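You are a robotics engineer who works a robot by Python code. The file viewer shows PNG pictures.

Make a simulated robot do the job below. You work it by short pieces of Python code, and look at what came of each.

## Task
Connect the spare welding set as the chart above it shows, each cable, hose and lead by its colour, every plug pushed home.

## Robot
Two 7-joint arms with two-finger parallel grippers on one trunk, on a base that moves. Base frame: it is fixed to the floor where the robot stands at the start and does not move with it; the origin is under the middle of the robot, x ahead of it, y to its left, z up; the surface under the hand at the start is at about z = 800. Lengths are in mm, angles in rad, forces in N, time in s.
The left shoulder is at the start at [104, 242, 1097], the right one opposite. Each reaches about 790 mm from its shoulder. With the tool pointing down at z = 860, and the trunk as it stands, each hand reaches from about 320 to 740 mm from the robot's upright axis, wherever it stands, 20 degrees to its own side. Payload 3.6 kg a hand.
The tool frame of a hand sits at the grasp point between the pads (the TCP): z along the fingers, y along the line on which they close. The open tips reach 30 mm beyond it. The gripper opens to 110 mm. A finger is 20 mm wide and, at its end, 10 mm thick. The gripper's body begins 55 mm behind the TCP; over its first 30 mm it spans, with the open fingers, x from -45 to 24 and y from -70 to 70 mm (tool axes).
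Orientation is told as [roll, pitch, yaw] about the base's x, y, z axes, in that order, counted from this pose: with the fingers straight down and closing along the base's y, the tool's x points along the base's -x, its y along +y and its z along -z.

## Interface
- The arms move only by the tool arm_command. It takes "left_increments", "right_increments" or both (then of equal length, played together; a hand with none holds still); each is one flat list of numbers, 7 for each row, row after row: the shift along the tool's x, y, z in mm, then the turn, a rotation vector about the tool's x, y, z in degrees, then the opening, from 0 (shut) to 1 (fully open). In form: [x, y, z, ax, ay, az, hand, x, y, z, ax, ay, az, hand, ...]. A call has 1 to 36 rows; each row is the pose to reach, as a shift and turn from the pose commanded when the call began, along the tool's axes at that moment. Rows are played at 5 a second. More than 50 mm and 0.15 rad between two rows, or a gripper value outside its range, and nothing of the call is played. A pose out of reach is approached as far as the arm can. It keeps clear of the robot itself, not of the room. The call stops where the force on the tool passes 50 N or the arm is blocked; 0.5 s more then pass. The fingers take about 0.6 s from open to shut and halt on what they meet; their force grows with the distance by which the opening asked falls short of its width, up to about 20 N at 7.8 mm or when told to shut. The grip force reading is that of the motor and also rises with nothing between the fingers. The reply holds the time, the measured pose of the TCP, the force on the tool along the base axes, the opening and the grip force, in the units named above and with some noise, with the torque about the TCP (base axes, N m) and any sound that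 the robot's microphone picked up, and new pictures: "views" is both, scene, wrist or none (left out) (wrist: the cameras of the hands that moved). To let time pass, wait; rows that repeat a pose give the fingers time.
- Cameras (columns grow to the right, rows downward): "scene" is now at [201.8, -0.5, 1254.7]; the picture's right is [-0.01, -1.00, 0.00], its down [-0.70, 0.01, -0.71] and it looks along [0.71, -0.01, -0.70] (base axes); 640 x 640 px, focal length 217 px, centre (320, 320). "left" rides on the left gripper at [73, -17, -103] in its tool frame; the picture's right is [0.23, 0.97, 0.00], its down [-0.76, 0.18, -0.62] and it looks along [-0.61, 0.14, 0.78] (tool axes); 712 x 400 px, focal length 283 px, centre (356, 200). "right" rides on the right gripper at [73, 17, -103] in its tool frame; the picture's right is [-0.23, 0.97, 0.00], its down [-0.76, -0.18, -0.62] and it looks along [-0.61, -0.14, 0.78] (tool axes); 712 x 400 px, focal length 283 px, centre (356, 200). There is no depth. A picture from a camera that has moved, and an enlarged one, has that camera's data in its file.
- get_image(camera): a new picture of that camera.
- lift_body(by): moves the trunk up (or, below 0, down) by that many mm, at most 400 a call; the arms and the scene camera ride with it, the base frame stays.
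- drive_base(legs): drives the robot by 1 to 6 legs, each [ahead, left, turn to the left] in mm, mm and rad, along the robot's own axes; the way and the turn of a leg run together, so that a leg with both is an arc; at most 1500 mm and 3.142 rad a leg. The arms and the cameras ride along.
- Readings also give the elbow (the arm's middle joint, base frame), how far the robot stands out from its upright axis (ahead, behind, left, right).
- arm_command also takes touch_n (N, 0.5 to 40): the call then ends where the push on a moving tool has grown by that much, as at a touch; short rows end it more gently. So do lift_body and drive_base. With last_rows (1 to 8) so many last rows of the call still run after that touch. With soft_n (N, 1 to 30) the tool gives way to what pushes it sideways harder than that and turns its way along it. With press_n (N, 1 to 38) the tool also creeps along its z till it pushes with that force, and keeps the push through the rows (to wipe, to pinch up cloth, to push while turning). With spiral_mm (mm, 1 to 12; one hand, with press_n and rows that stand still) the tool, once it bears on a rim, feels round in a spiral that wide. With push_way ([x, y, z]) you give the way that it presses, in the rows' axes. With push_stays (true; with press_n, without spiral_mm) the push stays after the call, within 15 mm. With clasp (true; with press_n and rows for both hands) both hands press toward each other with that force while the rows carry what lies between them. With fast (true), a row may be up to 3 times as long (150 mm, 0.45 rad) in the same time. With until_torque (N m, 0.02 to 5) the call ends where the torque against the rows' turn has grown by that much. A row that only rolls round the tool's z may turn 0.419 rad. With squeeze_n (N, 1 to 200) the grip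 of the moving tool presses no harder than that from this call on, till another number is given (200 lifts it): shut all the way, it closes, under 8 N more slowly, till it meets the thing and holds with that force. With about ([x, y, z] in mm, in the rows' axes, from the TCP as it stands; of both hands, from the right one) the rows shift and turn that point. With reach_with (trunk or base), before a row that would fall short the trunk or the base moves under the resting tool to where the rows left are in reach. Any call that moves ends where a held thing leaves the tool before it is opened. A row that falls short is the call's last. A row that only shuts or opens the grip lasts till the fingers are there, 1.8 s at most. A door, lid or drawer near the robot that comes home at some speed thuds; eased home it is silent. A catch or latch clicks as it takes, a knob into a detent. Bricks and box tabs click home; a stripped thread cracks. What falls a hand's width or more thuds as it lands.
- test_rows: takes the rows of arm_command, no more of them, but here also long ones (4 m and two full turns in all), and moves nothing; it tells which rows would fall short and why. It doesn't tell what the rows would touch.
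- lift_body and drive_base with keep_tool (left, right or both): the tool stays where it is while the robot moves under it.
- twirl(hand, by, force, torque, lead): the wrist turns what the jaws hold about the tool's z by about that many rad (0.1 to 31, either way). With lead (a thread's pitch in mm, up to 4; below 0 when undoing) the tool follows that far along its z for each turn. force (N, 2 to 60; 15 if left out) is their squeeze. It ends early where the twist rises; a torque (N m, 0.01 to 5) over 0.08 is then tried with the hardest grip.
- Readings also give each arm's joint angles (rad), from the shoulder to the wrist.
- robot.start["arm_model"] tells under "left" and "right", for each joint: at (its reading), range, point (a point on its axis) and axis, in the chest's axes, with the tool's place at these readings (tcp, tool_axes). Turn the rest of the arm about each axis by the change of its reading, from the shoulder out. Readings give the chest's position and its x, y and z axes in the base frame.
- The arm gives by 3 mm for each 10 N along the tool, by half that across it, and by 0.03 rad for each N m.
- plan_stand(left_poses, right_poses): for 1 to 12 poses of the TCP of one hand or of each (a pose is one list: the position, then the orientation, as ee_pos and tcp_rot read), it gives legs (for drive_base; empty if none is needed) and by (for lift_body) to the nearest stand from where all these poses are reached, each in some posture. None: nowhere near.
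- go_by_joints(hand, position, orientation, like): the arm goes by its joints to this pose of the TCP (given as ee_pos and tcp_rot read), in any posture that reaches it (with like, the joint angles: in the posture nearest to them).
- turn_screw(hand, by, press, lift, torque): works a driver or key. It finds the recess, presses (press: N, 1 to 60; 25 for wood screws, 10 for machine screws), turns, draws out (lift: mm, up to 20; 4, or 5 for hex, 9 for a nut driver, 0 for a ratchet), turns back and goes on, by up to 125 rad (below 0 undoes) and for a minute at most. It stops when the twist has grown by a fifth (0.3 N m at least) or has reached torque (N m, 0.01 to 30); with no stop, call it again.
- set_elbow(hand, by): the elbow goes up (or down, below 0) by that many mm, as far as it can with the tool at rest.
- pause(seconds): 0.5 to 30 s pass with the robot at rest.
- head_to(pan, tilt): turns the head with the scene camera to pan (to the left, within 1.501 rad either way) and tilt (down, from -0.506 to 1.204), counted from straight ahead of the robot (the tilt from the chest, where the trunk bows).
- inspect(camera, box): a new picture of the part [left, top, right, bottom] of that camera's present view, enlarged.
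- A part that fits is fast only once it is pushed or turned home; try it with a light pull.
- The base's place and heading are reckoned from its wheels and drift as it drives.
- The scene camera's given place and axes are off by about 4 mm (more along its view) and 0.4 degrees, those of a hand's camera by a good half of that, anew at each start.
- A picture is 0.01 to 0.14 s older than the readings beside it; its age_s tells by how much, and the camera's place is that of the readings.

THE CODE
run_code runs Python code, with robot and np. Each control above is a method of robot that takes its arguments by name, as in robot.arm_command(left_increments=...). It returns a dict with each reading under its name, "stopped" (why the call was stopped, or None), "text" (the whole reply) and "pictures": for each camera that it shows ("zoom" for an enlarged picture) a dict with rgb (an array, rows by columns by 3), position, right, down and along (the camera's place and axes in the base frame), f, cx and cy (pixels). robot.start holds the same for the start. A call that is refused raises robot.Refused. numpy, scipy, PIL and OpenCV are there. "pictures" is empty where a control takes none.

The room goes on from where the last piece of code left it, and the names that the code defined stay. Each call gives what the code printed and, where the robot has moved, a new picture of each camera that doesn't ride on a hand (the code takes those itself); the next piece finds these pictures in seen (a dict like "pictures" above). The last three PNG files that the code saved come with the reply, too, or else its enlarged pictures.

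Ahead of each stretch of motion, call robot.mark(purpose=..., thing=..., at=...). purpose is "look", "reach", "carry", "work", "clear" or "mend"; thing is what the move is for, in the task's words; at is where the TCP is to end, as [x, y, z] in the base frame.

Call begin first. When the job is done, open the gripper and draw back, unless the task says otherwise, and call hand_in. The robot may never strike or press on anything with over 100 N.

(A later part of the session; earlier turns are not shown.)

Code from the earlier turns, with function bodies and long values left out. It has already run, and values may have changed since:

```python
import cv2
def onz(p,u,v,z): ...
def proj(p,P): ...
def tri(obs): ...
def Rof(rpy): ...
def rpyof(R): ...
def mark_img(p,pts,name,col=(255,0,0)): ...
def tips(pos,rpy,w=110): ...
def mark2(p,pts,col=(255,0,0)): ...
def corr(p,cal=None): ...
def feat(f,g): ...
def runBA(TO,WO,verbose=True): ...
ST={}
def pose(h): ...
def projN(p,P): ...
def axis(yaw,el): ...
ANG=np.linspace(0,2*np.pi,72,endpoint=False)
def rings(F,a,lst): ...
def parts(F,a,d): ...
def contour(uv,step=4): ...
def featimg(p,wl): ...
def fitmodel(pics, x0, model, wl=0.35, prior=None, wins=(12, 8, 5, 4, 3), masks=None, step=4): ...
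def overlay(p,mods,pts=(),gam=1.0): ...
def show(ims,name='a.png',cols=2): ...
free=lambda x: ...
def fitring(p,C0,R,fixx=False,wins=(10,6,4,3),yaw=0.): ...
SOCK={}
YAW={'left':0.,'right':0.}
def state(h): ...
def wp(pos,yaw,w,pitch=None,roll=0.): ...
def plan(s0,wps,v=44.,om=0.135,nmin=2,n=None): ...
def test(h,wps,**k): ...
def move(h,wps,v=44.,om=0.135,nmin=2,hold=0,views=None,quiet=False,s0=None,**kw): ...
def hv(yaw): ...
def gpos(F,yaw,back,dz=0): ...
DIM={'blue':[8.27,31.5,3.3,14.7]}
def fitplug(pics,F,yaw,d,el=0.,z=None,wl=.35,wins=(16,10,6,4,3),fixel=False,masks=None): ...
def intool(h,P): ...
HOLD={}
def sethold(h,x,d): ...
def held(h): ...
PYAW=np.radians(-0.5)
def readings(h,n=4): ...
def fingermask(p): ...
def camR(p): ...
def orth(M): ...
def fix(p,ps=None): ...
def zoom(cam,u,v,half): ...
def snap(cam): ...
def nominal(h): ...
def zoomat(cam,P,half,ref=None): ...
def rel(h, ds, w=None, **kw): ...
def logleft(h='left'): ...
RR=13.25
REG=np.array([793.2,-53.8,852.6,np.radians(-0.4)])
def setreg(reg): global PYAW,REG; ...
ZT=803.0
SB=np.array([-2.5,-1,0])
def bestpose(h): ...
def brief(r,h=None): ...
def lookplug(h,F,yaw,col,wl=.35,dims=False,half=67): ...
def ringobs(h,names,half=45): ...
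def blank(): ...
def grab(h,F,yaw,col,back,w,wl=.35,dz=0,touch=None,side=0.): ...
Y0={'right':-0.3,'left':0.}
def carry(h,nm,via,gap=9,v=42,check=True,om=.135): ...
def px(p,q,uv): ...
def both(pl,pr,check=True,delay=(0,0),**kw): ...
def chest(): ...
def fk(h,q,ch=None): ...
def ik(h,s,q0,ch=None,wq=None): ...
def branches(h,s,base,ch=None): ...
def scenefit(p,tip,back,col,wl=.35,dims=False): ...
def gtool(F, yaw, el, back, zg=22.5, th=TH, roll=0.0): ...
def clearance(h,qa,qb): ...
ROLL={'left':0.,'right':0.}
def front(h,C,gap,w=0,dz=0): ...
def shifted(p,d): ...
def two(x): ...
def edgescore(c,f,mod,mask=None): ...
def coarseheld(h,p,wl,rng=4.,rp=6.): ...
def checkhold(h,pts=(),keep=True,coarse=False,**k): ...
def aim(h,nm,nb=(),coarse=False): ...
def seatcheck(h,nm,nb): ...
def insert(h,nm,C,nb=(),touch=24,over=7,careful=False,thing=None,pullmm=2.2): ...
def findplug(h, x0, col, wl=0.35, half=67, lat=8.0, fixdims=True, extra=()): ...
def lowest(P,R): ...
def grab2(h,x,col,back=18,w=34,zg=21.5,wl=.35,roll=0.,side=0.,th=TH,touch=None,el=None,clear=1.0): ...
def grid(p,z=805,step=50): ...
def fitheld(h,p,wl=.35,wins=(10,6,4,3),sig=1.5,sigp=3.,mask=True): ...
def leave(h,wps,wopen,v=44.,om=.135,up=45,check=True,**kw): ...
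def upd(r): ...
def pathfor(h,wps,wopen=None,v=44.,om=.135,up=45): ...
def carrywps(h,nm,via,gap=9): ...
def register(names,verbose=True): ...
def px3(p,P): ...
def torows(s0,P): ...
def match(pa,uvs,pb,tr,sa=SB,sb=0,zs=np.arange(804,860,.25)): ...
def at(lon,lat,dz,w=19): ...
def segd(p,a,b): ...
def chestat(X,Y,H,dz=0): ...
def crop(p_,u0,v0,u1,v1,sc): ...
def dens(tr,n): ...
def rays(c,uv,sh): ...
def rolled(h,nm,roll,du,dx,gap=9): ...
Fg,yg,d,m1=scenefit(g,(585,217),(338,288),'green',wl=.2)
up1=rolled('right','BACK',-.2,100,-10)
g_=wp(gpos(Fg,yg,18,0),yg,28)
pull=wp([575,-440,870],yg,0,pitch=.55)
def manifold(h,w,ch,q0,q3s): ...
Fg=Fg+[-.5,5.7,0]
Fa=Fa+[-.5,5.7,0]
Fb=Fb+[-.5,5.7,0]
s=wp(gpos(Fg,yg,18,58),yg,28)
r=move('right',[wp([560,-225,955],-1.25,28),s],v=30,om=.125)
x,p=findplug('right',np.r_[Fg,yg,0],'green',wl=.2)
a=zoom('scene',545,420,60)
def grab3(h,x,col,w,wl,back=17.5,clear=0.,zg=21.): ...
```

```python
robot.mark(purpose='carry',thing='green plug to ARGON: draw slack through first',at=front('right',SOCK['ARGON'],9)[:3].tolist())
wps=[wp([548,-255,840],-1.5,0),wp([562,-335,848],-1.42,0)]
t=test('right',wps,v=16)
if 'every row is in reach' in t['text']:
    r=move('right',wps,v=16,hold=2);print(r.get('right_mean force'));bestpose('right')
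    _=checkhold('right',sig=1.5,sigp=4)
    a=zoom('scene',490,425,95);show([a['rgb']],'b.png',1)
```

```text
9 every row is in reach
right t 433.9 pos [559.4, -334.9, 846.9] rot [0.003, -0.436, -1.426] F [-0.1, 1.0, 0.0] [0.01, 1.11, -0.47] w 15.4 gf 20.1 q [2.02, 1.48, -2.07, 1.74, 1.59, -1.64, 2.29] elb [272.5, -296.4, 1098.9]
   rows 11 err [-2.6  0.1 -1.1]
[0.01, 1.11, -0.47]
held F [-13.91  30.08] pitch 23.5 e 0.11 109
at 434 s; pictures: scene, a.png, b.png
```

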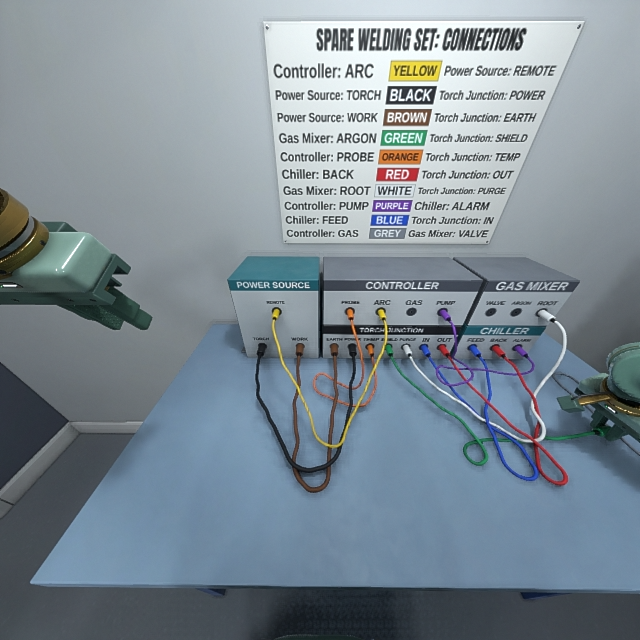

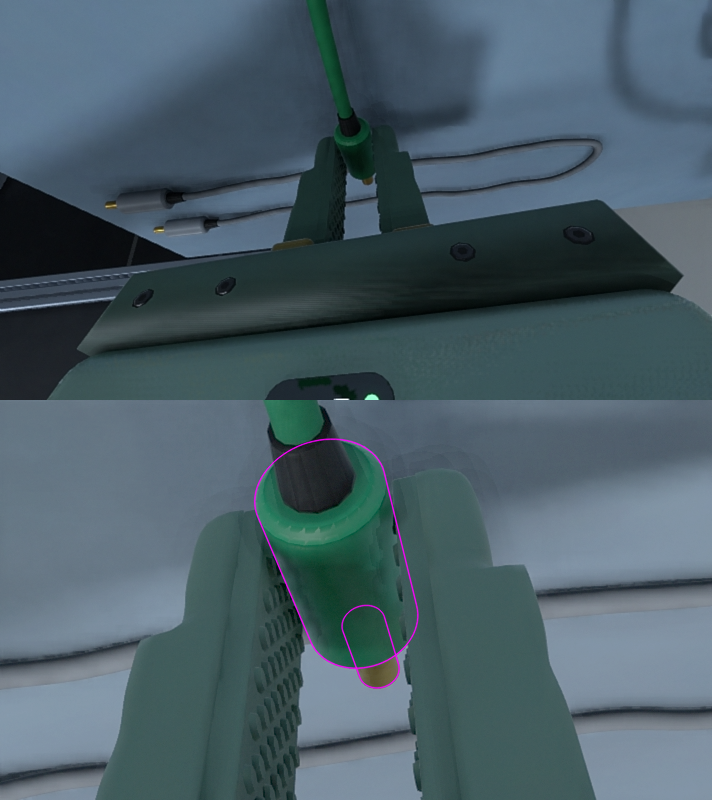

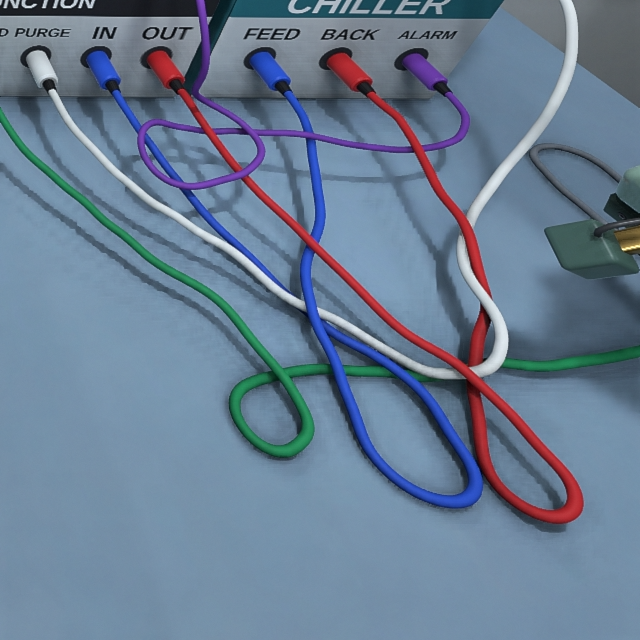

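```python
wps=[wp([590,-378,858],-1.28,0),wp([640,-402,872],-1.05,0)]
t=test('right',wps,v=14)
if 'every row is in reach' in t['text']:
    r=move('right',wps,v=14,hold=2);print(r.get('right_mean force'));bestpose('right')
    _=checkhold('right',sig=1.5,sigp=4)
    a=zoom('scene',510,415,95);show([a['rgb']],'b.png',1)
```

```text
10 every row is in reach
right t 436.4 pos [640.8, -402.2, 871.3] rot [0.002, -0.436, -1.052] F [-0.8, 0.7, -0.6] [-0.01, 0.92, -0.28] w 15.4 gf 19.5 q [2.0, 1.31, -2.04, 1.28, 1.66, -1.31, 1.5] elb [320.5, -286.4, 1110.4]
   rows 12 err [ 0.8 -0.2 -0.7]
[-0.01, 0.92, -0.28]
held F [-13.96  30.22] pitch 23.6 e 0.21 106
at 437 s; pictures: scene, a.png, b.png
```

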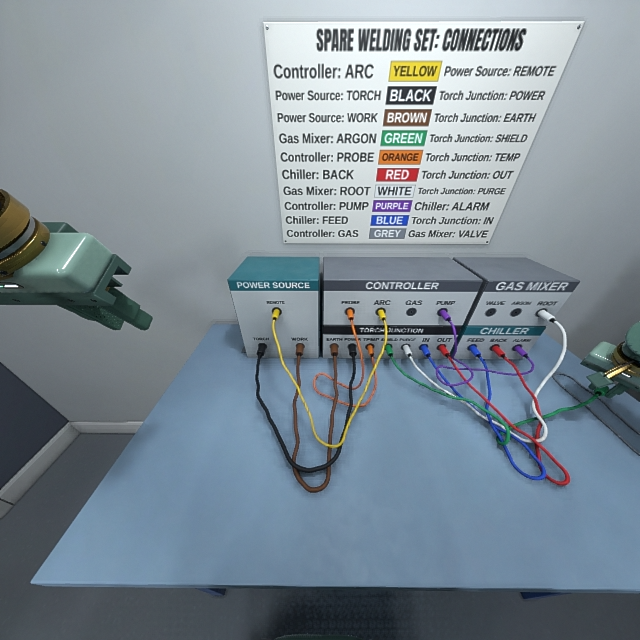

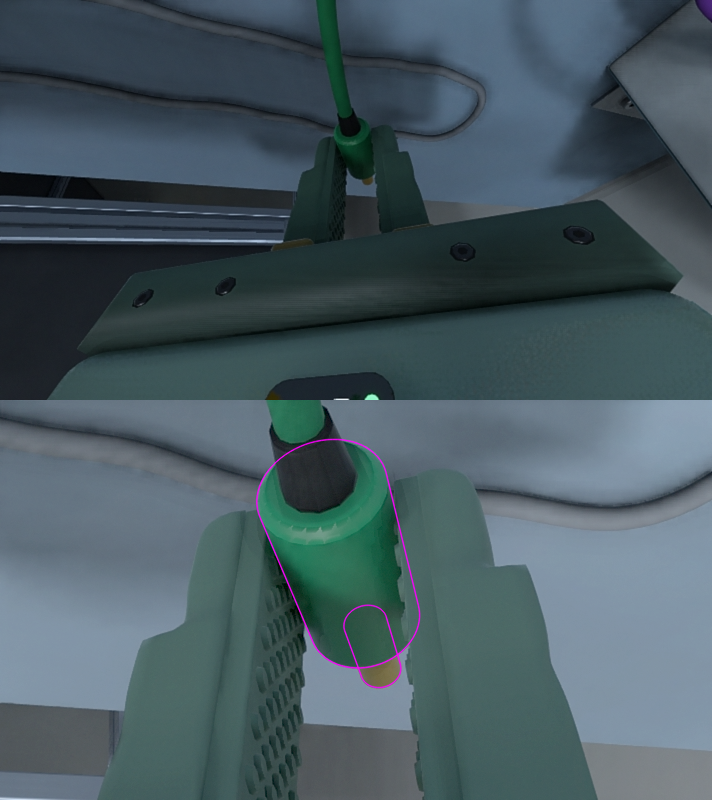

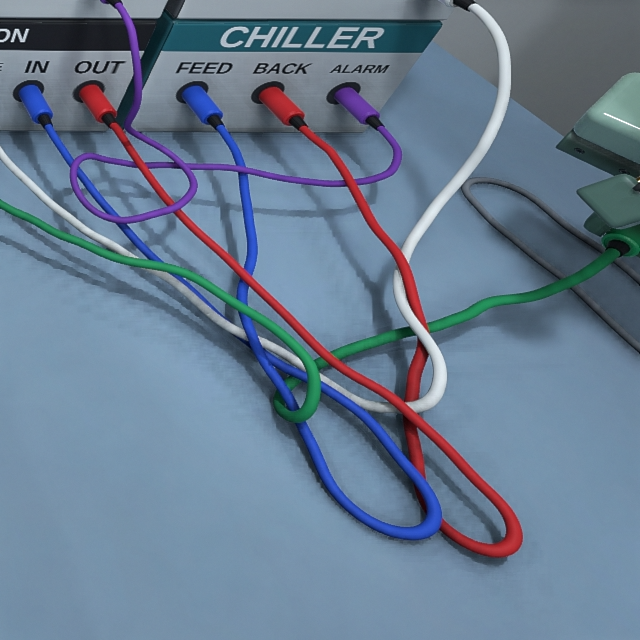

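```python
robot.mark(purpose='carry',thing='green plug to ARGON',at=front('right',SOCK['ARGON'],9)[:3].tolist())
wps=[wp([655,-380,950],-.98,0,pitch=.75),wp([680,-315,1025],-.6,0,pitch=.95),wp([712,-265,1025],-.25,0,pitch=.8)]
t=test('right',wps,v=20,om=.1)
if 'every row is in reach' in t['text']:
    r=move('right',wps,v=20,om=.1,hold=2);print(r.get('right_mean force'));bestpose('right')
    _=checkhold('right',sig=1.5,sigp=4,coarse=True)
    a=zoom('scene',510,395,95);show([a['rgb']],'b.png',1)
```

```text
15 every row is in reach
right t 441.3 pos [712.5, -264.7, 1024.1] rot [-0.002, -0.799, -0.245] F [0.2, -0.4, 0.7] [0.23, 0.14, -0.59] w 15.4 gf 20.4 q [2.15, 1.38, -1.81, 1.7, 1.5, -1.18, 1.0] elb [299.5, -290.0, 1129.5]
   rows 17 err [ 0.5  0.3 -0.9]
[0.23, 0.14, -0.59]
coarse [-13.96  -0.35  30.22] 23.6
held F [-13.94  30.3 ] pitch 23.5 e 0.07 106
at 441 s; pictures: scene, a.png, b.png
```

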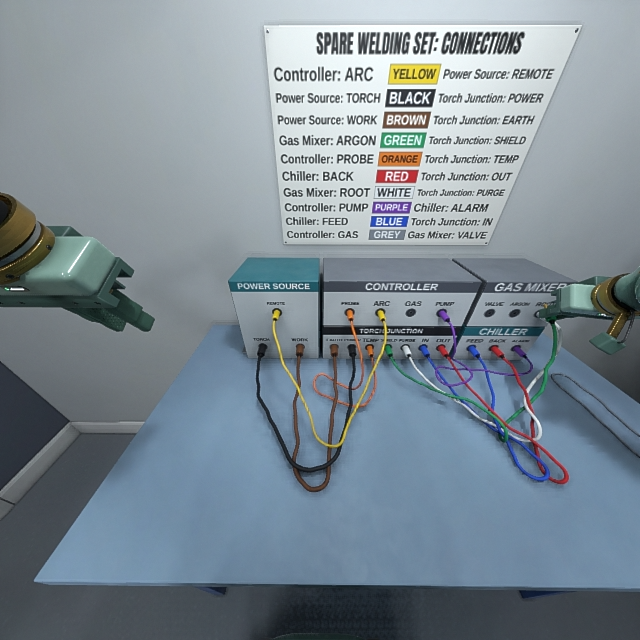

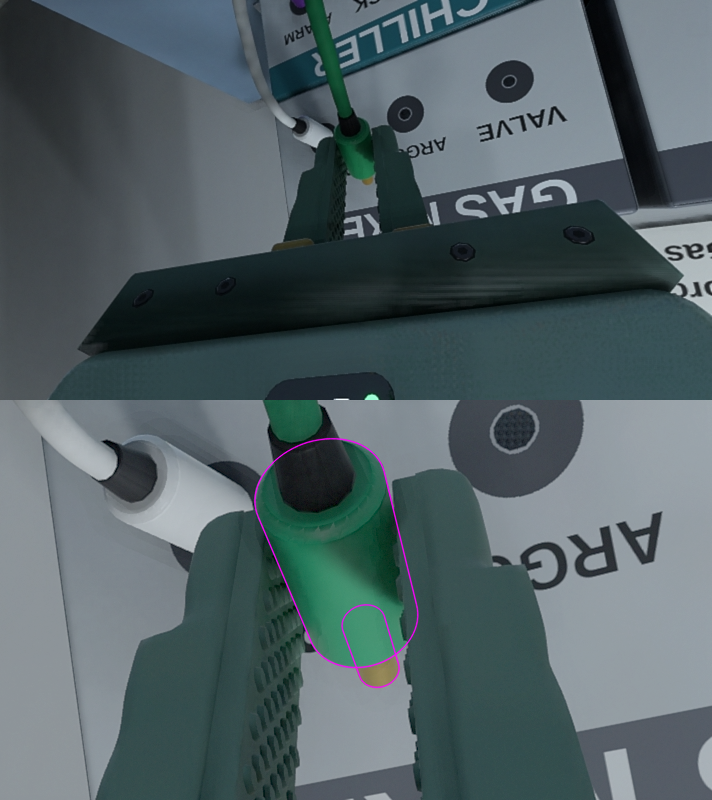

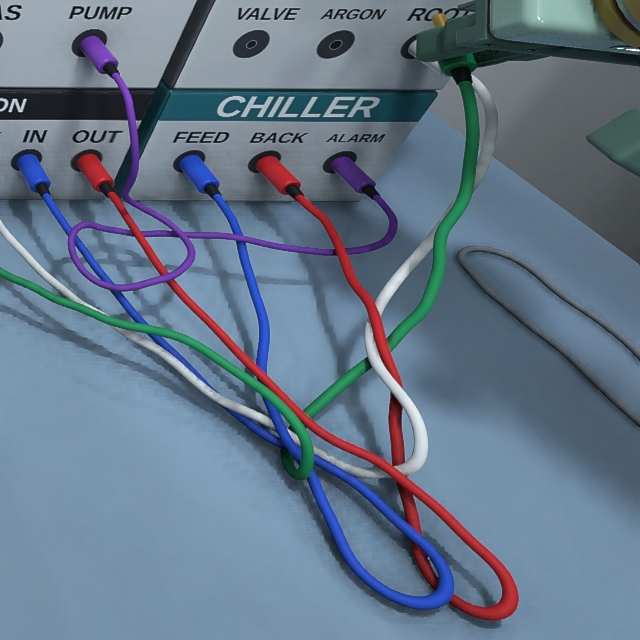

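```python
ROLL['right']=0.
o_=ringobs('right',['ARGON','VALVE'])
r=carry('right','ARGON',[],v=16,om=.09)
if r and not r['stopped']: C,ok=aim('right','ARGON',['VALVE'])
```

```text
ARGON [ 791.8  -252.82  971.89] d [-1.1   1.63 -1.71] 0.08 69
VALVE [ 792.73 -186.82  971.57] d [-0.23  1.92 -2.03] 0.2 72
right t 443.5 pos [743.7, -256.0, 996.9] rot [-0.002, -0.404, 0.003] F [-0.5, -0.4, -1.0]  w 15.4 gf 20.2 q [2.14, 1.09, -1.88, 1.2, 2.09, -1.45, 0.52] elb [379.8, -254.3, 1153.6]
   rows 9 err [-0.43 -1.95  1.07]
held F [-14.28  30.5 ] pitch 23.4 e 0.41 107
VALVE [ 792.5  -187.9   972.12] d [-0.46  0.84 -1.48] 0.19 72
ARGON ring [ 791.15 -253.88  972.85] 0.07 26 | from neighbours [ 792.43 -253.61  972.12] | map [ 792.9  -254.45  973.6 ] | tip [ 783.69 -255.7   974.25]
  use [ 791.79 -253.74  972.49] tip->hole [ 8.1   1.96 -1.77] OK
at 444 s; pictures: scene, a.png
```

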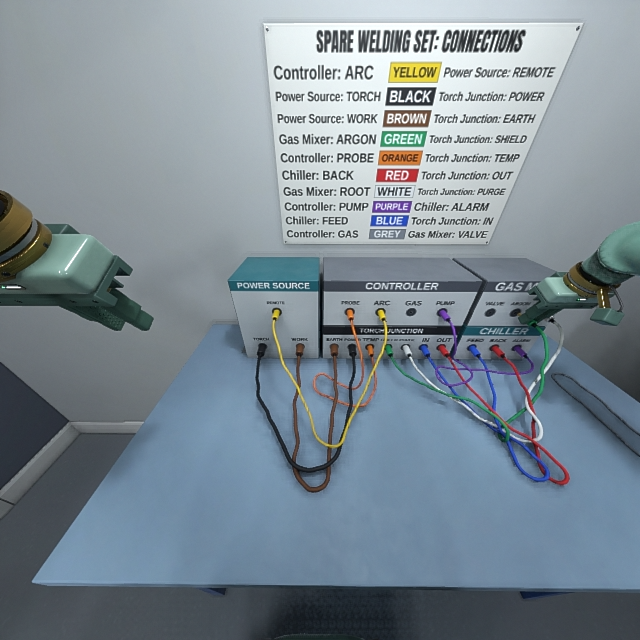

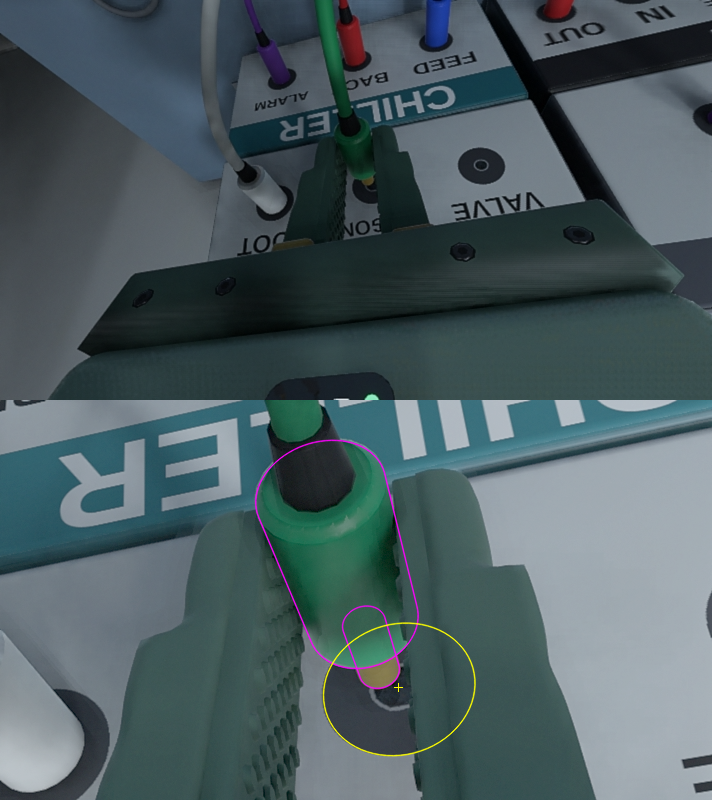

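```python
r=insert('right','ARGON',C,['VALVE'],touch=26,over=7.5)
```

```text
right t 446.2 pos [767.8, -253.9, 993.8] rot [-0.005, -0.394, -0.001] F [-15.9, 1.2, 0.9]  w 15.4 gf 19.8 q [2.09, 0.98, -1.86, 1.03, 2.13, -1.45, 0.46] elb [405.4, -234.9, 1152.5]
  STOP: None ['heard: snap']
  gap to panel -0.9
right t 447.1 pos [767.1, -252.6, 994.2] rot [-0.007, -0.417, -0.005] F [6.7, -4.2, 1.5] [5.35, -3.99, 1.37] M [-0.12, -0.16, -0.13] w 15.4 | None []
held F [-13.23  29.13] pitch 19.5 e 0.48 101
VALVE [ 792.32 -187.14  972.95] d [-0.64  1.59 -0.65] 0.24 72
  face - socket [-1.15 -0.11  0.74]
at 447 s; pictures: scene, a.png
```

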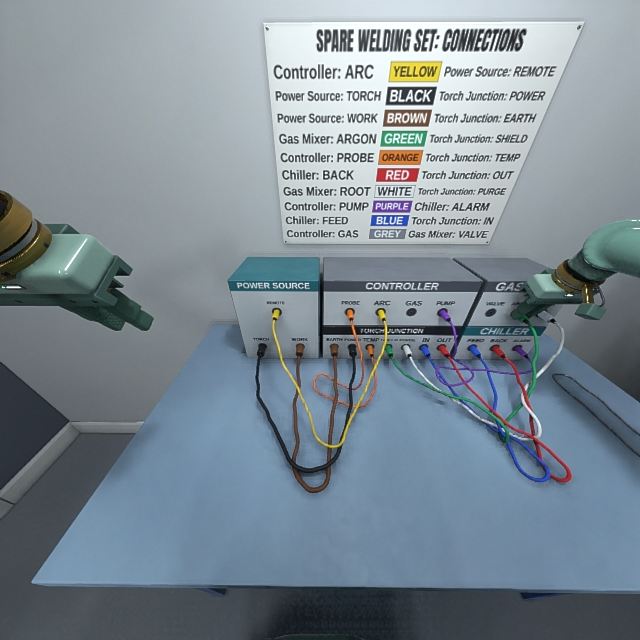

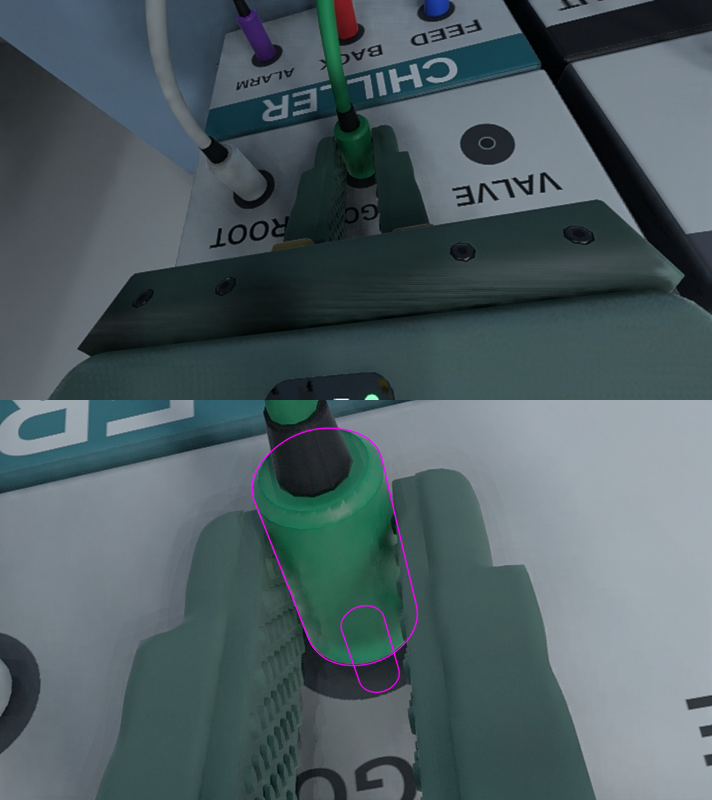

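```python
ya_=np.pi
s=wp(gpos(Fa,ya_,18,48),ya_,28)
robot.mark(purpose='reach',thing='grey plug',at=s[:3].tolist())
r=leave('right',[wp([640,-265,1055],.5,28),wp([510,-320,1000],1.8,28),wp([440,-385,925],2.9,28),s],27)
if r and not r['stopped']: x,p=findplug('right',np.r_[Fa,ya_,0],'grey',wl=.8)
```

```text
NOT MOVED right hand would fall short: row 15, 16, 17, 18, 19, 20, 21, 22, 23 (row 15: joint 5 at its end (1 is at the shoulder); short by 14.0 mm and 0.14 rad; another posture of the arm reaches the last pose; with reach_with the robot looks for a place from which the rows are in reach)
at 447 s; pictures: scene
```

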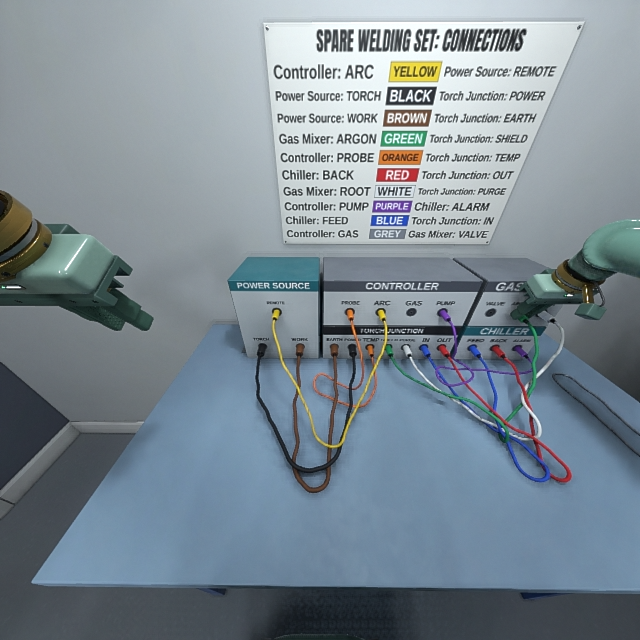

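```python
wps=[wp([635,-265,1050],.5,28,pitch=.3),wp([505,-325,975],1.8,28,pitch=.12),wp([435,-385,910],2.85,28,pitch=.3),s]
s0=state('right');a=s0.copy();a[:3]-=Rof(s0[3:6])[:,2]*45
t=test('right',[a]+wps+[wp(gpos(Fa,ya_,18,0),ya_,28)])
q=np.array(ST['right_joint angles'])
for w in plan(s0,[a]+wps)[::3]:
    q,e=ik('right',w,q);print(w[:3].round(),round(w[5],2),q,round(e,1))
```

```text
28 every row is in reach
[ 762. -252. 1010.] -0.01 [ 2.13  1.02 -1.84  1.11  2.1  -1.47  0.51] 0.0
[ 678. -258. 1048.] 0.25 [ 2.25  1.24 -1.77  1.37  2.26 -1.77  0.43] 0.0
[ 615. -270. 1048.] 0.64 [ 2.29  1.37 -1.75  1.44  2.45 -2.03  0.14] 0.0
[ 570. -287. 1030.] 1.04 [ 2.29  1.46 -1.75  1.49  2.56 -2.21 -0.18] 0.0
[ 534. -306. 1000.] 1.44 [ 2.27  1.55 -1.77  1.55  2.55 -2.29 -0.57] 0.0
[ 502. -327.  972.] 1.84 [ 2.25  1.63 -1.8   1.58  2.51 -2.31 -1.02] 0.0
[ 471. -352.  950.] 2.25 [ 2.22  1.69 -1.82  1.54  2.51 -2.35 -1.49] 0.0
[ 445. -376.  926.] 2.64 [ 2.18  1.69 -1.87  1.46  2.5  -2.4  -1.94] 0.0
[ 429. -391.  893.] 3.02 [ 2.11  1.65 -1.95  1.41  2.41 -2.38 -2.36] 0.0
at 447 s; pictures: scene
```

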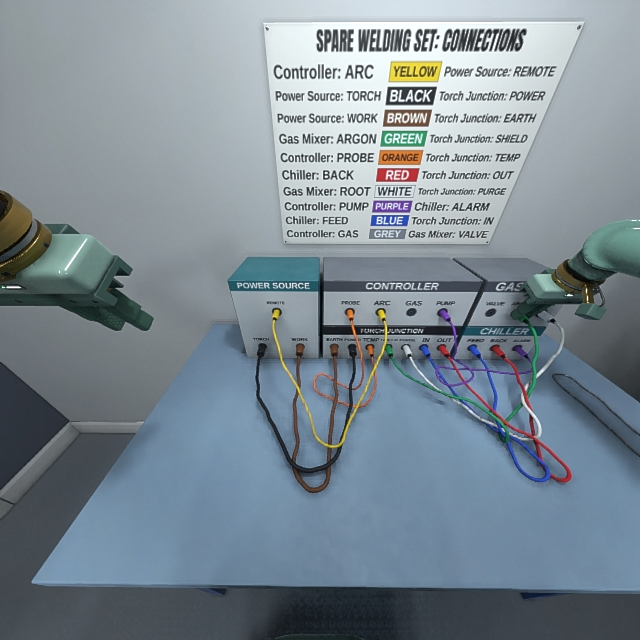

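```python
robot.mark(purpose='reach',thing='grey plug',at=s[:3].tolist())
r=leave('right',wps,27)
if r and not r['stopped']:
    x,p=findplug('right',np.r_[Fa,ya_,0],'grey',wl=.8)
    a=zoom('scene',520,330,40);show([a['rgb']],'b.png',1)
```

```text
right t 454.2 pos [425.3, -397.5, 880.7] rot [-0.013, -0.446, -3.129] F [-0.5, -0.7, -0.2]  w 27.3 gf 0.1 q [2.1, 1.6, -2.02, 1.37, 2.38, -2.36, -2.51] elb [235.2, -305.2, 1093.6]
   rows 28 err [-0.1  -3.98  0.7 ]
plug [ 399.67 -393.85  810.92] [179.53  -1.49] 0.3 108
at 454 s; pictures: scene, a.png, b.png
```

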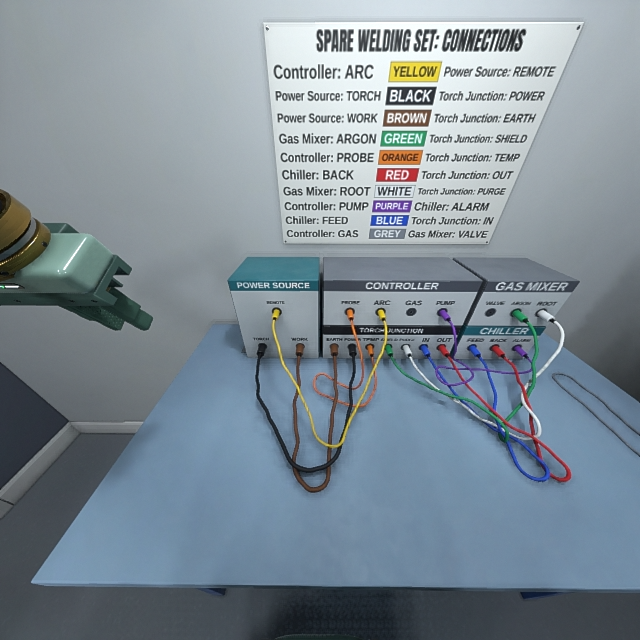

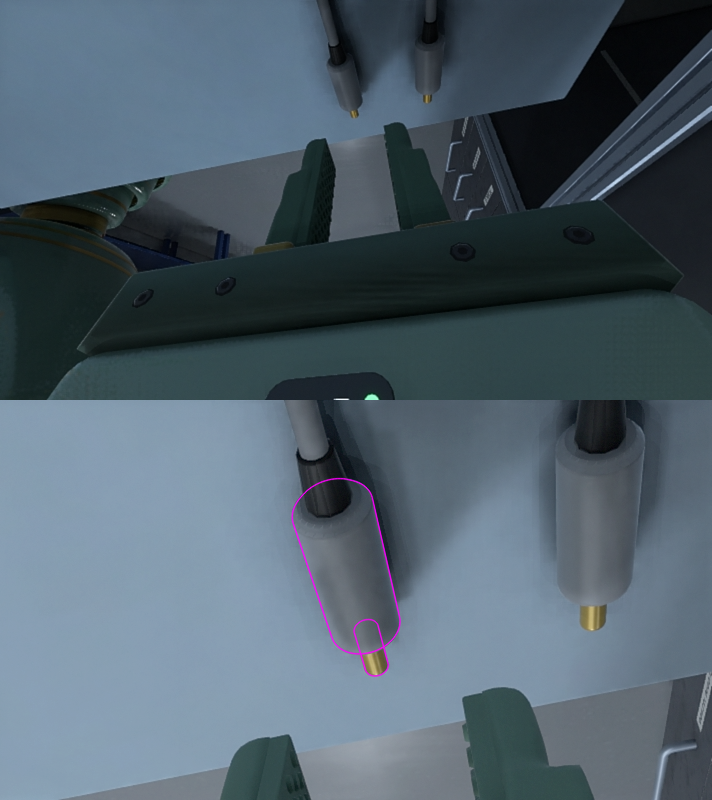

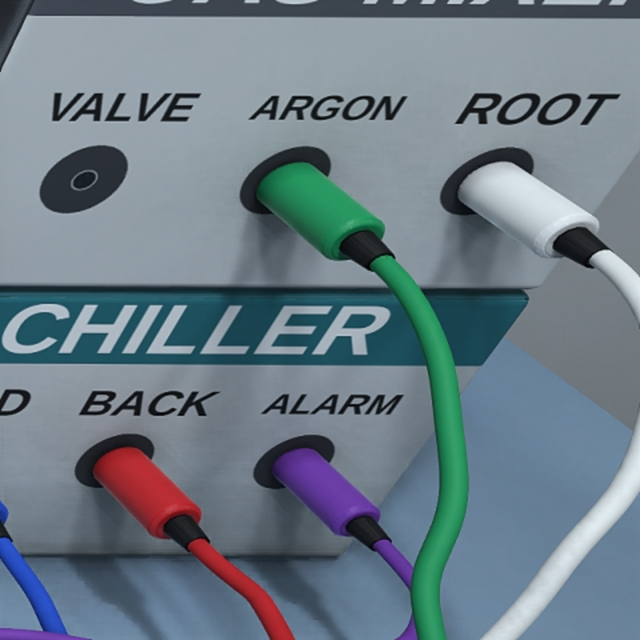

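```python
x[4]=0
_=grab3('right',x,'grey',27,.8,back=17.5)
```

```text
right t 455.4 pos [426.2, -394.2, 831.9] rot [0.004, -0.436, 3.133] F [-0.3, 0.3, 0.0]  w 27.3 gf 0.0 q [2.0, 1.57, -2.09, 1.35, 2.25, -2.07, -2.65] elb [244.5, -304.2, 1091.4]
   rows 4 err [ 0.15 -0.14 -0.98]
left to go [-0.27  0.16 -0.67]
right t 456.1 pos [426.6, -394.4, 831.5] rot [0.004, -0.434, 3.133] F [-0.5, -0.3, 0.4] None M [-0.04, -0.02, -0.01] w 13.6 | None []
expected [-15.6   -0.35  30.59]
coarse [-15.6   -0.35  32.59] 24.9
held F [-15.38  32.22] pitch 25.0 e 0.61 90
at 456 s; pictures: scene, a.png
```

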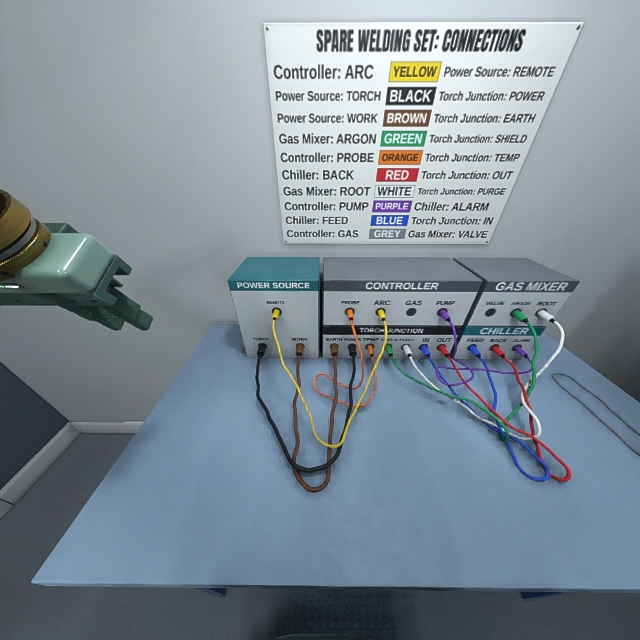

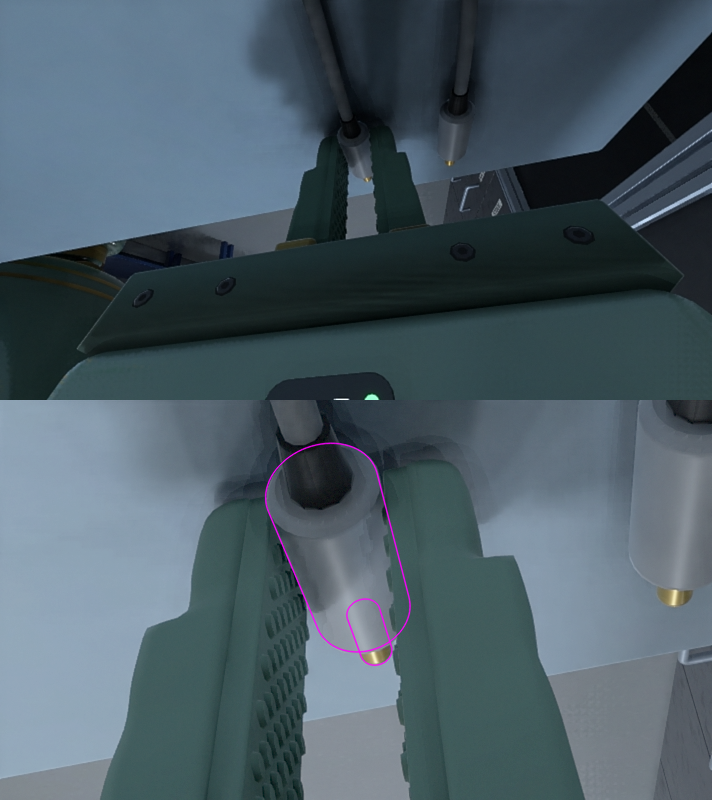

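```python
ROLL['right']=0.
robot.mark(purpose='carry',thing='grey plug to VALVE',at=front('right',SOCK['VALVE'],9)[:3].tolist())
r=carry('right','VALVE',[wp([442,-392,862],3.05,0,pitch=.36),wp([530,-358,940],2.1,0,pitch=.12),wp([630,-295,1020],1.05,0,pitch=.18),wp([695,-212,1035],.25,0,pitch=.38)],v=38)
if r and not r['stopped']: C,ok=aim('right','VALVE',[])
```

```text
right t 461.9 pos [741.0, -187.5, 994.8] rot [0.002, -0.438, 0.0] F [0.4, 0.9, -0.6]  w 13.7 gf 20.5 q [2.31, 1.05, -2.11, 1.44, 2.04, -1.3, 0.71] elb [377.1, -248.6, 1174.5]
   rows 27 err [-2.5   0.84 -1.49]
held F [-15.41  32.1 ] pitch 24.7 e 0.52 70
VALVE ring [ 847.34 -197.59  944.55] 0.93 19 | from neighbours [ 792.96 -188.74  973.6 ] | map [ 792.96 -188.74  973.6 ] | tip [ 782.25 -187.89  972.34]
  use [ 792.96 -188.74  973.6 ] tip->hole [10.72 -0.84  1.26] UNSURE
at 462 s; pictures: scene, a.png
```

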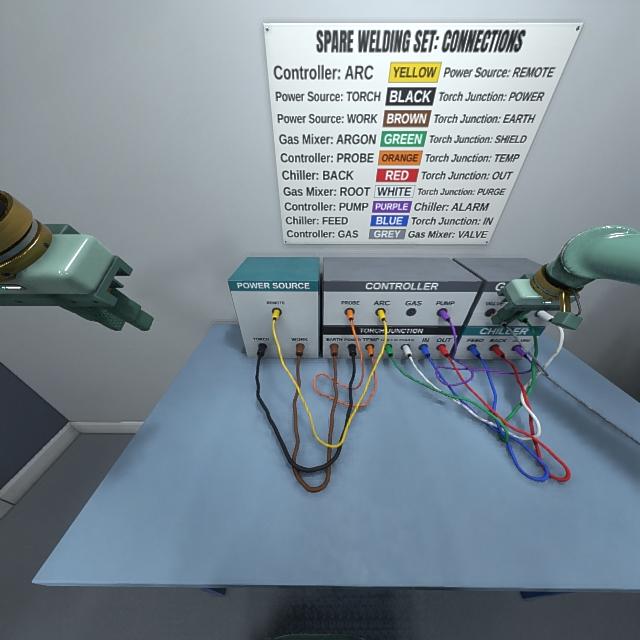

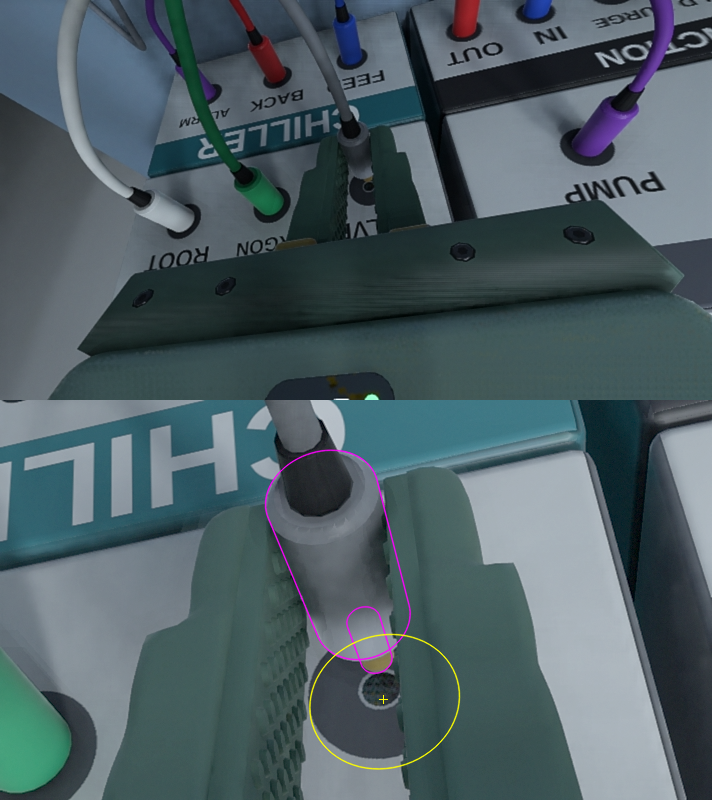

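```python
q=zoomat('right',SOCK['VALVE'],45)
x_,e,n=fitring(q,np.array([792.4,-188.3,972.]),RR,wins=(8,5,4,3),yaw=PYAW);print(x_,e,n)
C=np.array([792.4,-188.3,972.]) if x_ is None or e>.2 or n<18 else x_[:3]
im=overlay(q,[],[C],gam=.6)
ring=C+RR*(np.outer(np.cos(ANG),hv(PYAW+np.pi/2))+np.outer(np.sin(ANG),[0,0,1]))
cv2.polylines(im,[(projN(corr(q),ring)*16).astype(np.int32)],True,(255,255,0),1,cv2.LINE_AA,4)
show([im],'a.png',1);print(C,held('right'))
```

```text
[ 791.15 -188.55  972.6    13.25] 0.04666795397390654 29
[ 791.15 -188.55  972.6 ] (array([ 769.35, -187.89,  972.25]), np.float64(-5.767645793169408e-05), np.float64(0.00643324541659855))
at 462 s; pictures: a.png
```

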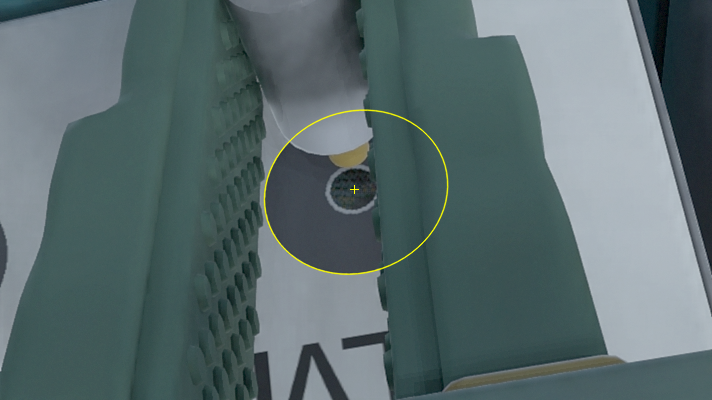

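```python
C=C+[.5,0,-.2]
r=insert('right','VALVE',C,[],touch=20,over=6.5)
a=zoom('scene',570,390,70);show([a['rgb'],snap('left')['rgb']],'b.png',1)
```

```text
right t 464.1 pos [763.4, -188.0, 996.1] rot [0.002, -0.412, 0.002] F [-18.0, 1.2, -2.1]  w 13.9 gf 19.7 q [2.25, 0.96, -2.08, 1.27, 2.12, -1.32, 0.64] elb [400.3, -233.4, 1176.1]
  STOP: None ['heard: snap']
  gap to panel 1.3
right t 464.9 pos [762.5, -187.6, 995.9] rot [-0.004, -0.437, -0.004] F [8.4, -1.4, -0.6] [7.38, -1.29, -1.75] M [-0.03, -0.17, -0.05] w 13.9 | None []
held F [-15.99  32.47] pitch 24.6 e 0.51 74
at 465 s; pictures: scene, a.png, b.png
```

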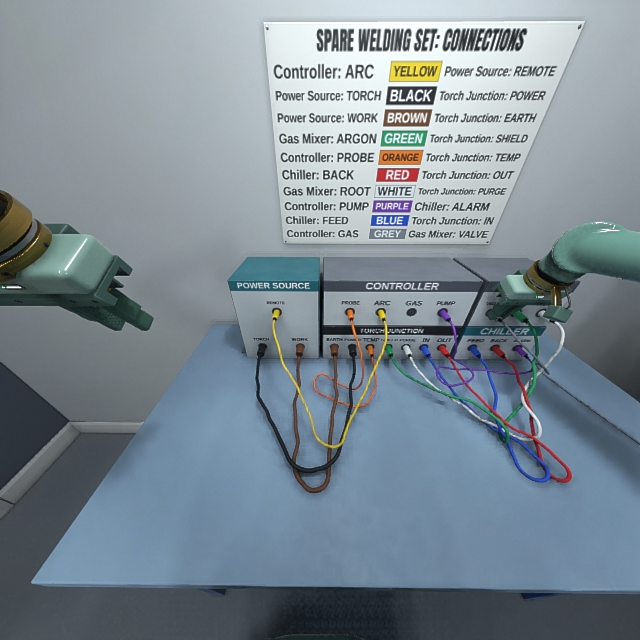

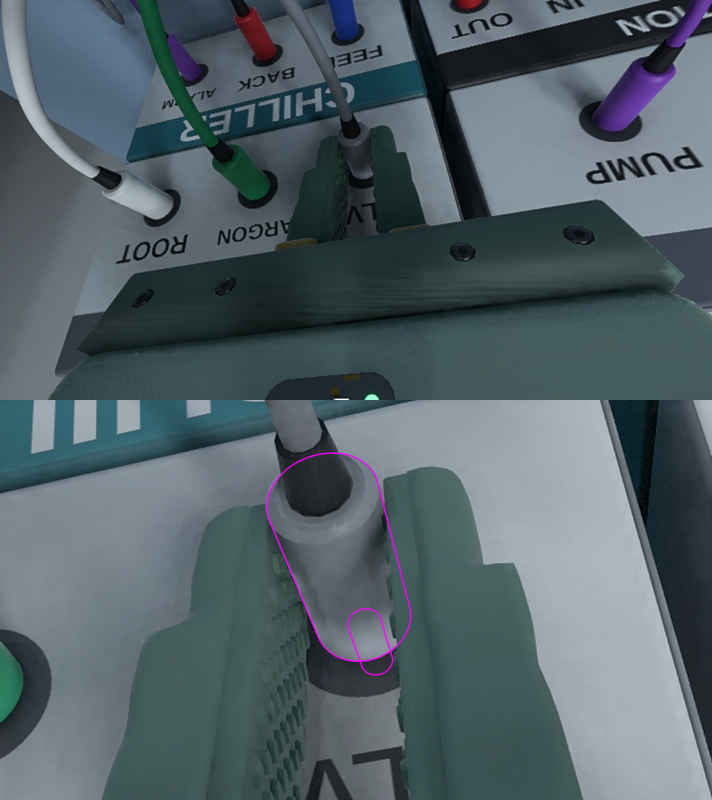

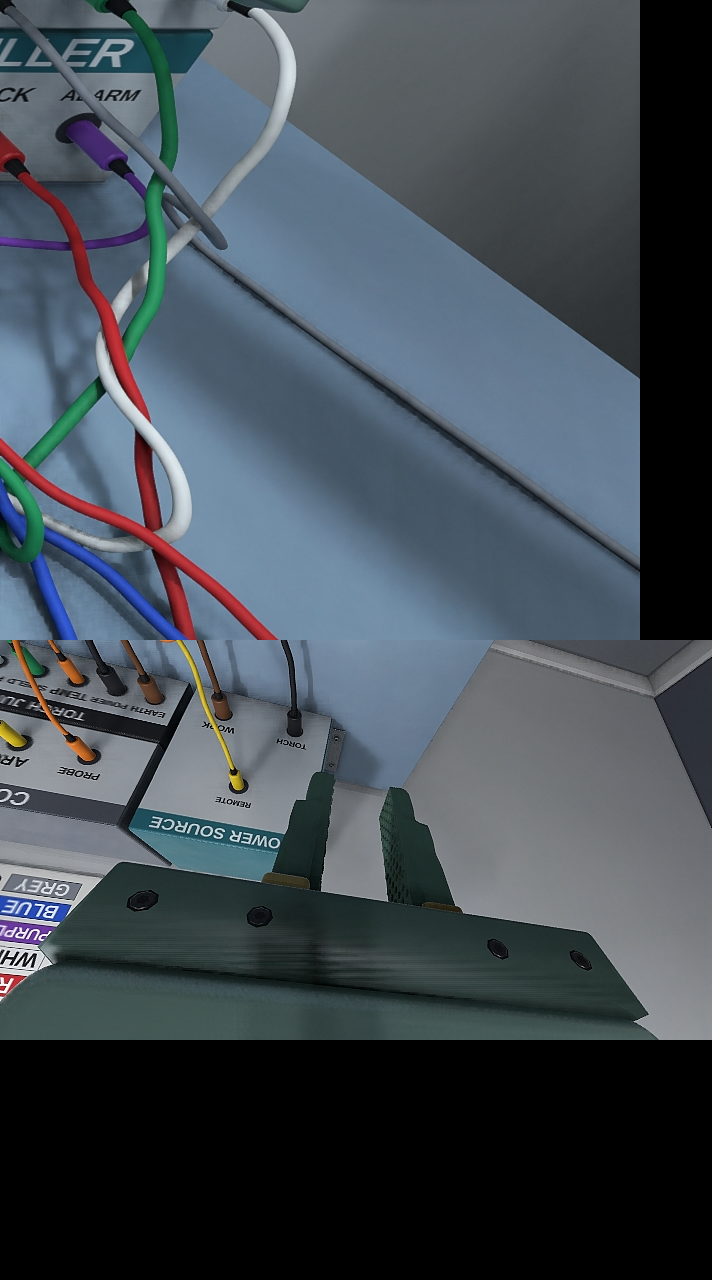

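```python
c=corr(a)
tr=np.array([onz(c,*uv,805.5)+SB for uv in ((175,205),(230,270),(300,325),(400,405),(500,475),(635,568))]);print(tr)
```

```text
[[ 770.26 -390.34  805.5 ]
 [ 717.15 -379.91  805.5 ]
 [ 677.69 -385.5   805.5 ]
 [ 627.4  -391.67  805.5 ]
 [ 589.15 -402.56  805.5 ]
 [ 544.96 -416.13  805.5 ]]
at 465 s; pictures: none, as the robot has not moved
```

```python
Fb=np.array([420,-448,810.45]);yb_=np.radians(190)
s=wp(gpos(Fb,yb_,18,55),yb_,28);g_=wp(gpos(Fb,yb_,18,0),yb_,28)
wps=[wp([635,-225,1050],.5,28,pitch=.3),wp([510,-330,985],1.8,28,pitch=.12),wp([455,-425,920],2.95,28,pitch=.3),s]
s0=state('right');a=s0.copy();a[:3]-=Rof(s0[3:6])[:,2]*45
t=test('right',[a]+wps+[g_])
bx,by,bh=ST['robot x, y, heading'];cpos,cR=chest()
for Y in (by,150):
    for yy in (180,190,205):
        print(Y,yy,ik('right',wp(gpos(Fb,np.radians(yy),18,0),np.radians(yy),28),[2.0,1.57,-2.09,1.35,2.25,-2.07,-2.65],chestat(bx,Y,bh)))
```

```text
29 every row is in reach
252.1 180 (array([ 1.91,  1.38, -2.13,  0.94,  2.31, -1.96, -2.96]), np.float64(0.002291641885926556))
252.1 190 (array([ 1.44,  1.45, -1.51,  1.08,  2.14, -2.05, -2.99]), np.float64(0.11338304330601538))
252.1 205 (array([ 0.29,  1.25,  0.07,  1.26,  1.87, -2.46, -2.99]), np.float64(0.07354931437420144))
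150 180 (array([ 2.  ,  1.53, -2.09,  1.49,  2.29, -2.07, -2.49]), np.float64(0.00014818106338015886))
150 190 (array([ 2.  ,  1.55, -2.09,  1.57,  2.21, -2.07, -2.59]), np.float64(0.00010462366166068447))
150 205 (array([ 2.01,  1.58, -2.08,  1.69,  2.1 , -2.07, -2.75]), np.float64(0.0003184280496057854))
at 465 s; pictures: scene
```

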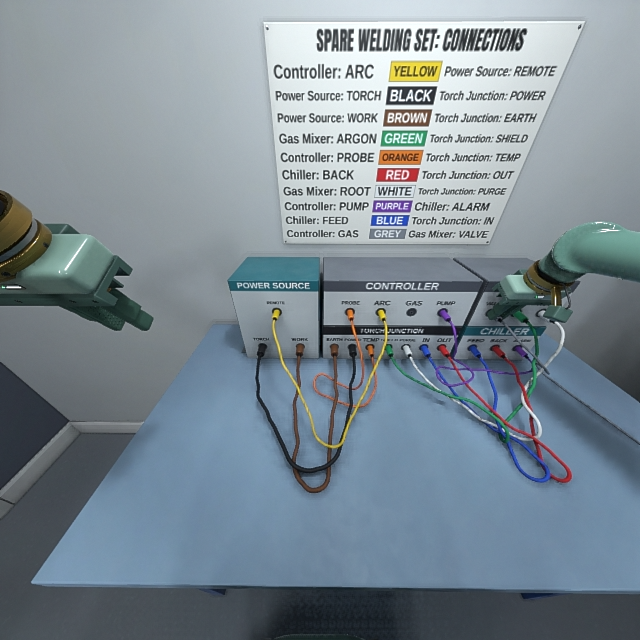

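```python
robot.mark(purpose='look',thing='second grey plug',at=list(map(float,ST['right_ee_pos'])))
r=upd(robot.head_to(pan=-.45,tilt=.6))
gr=zoomat('scene',Fb+[15,0,0],40);show([gr['rgb']],'b.png',1)
```

```text
at 466 s; pictures: scene, b.png
```

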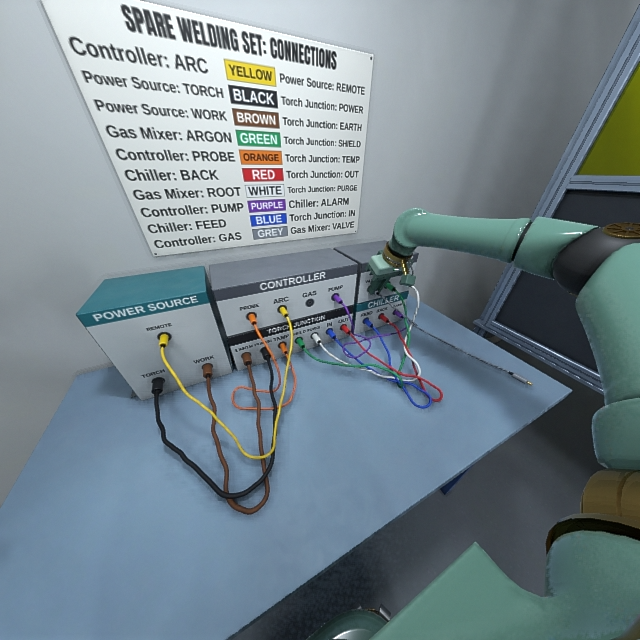

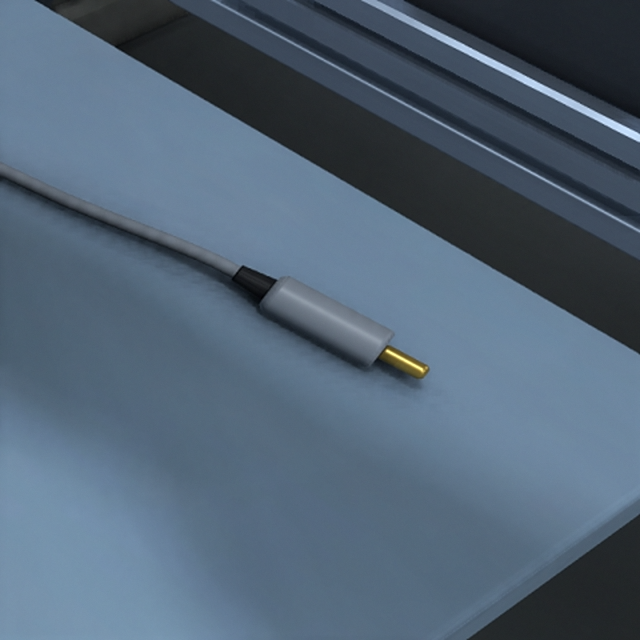

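```python
Fb,yb_,d,m3=scenefit(gr,(426,372),(273,294),'grey',wl=.8);yb_=yb_%(2*np.pi)
show([overlay(gr,[m3])],'a.png',1)
s=wp(gpos(Fb,yb_,18,48),yb_,28);g_=wp(gpos(Fb,yb_,18,0),yb_,28)
wps=[wp([635,-225,1050],.5,28,pitch=.3),wp([510,-330,985],1.8,28,pitch=.12),wp([452,-420,915],2.9,28,pitch=.3),s]
s0=state('right');a=s0.copy();a[:3]-=Rof(s0[3:6])[:,2]*45
t=test('right',[a]+wps+[g_])
print(ik('right',g_,[2.0,1.57,-2.09,1.35,2.25,-2.07,-2.65]),ik('right',s,[2.0,1.57,-2.09,1.35,2.25,-2.07,-2.65]))
```

```text
grey F [ 417.1  -453.67  810.45] yaw -167.0 e 1.09 95
30 every row is in reach
(array([ 0.83,  1.43, -0.76,  1.09,  2.04, -2.16, -2.99]), np.float64(0.17395428484889783)) (array([ 2.06,  1.5 , -2.04,  1.14,  2.2 , -2.18, -2.97]), np.float64(0.0004262650419951297))
at 466 s; pictures: scene, a.png
```

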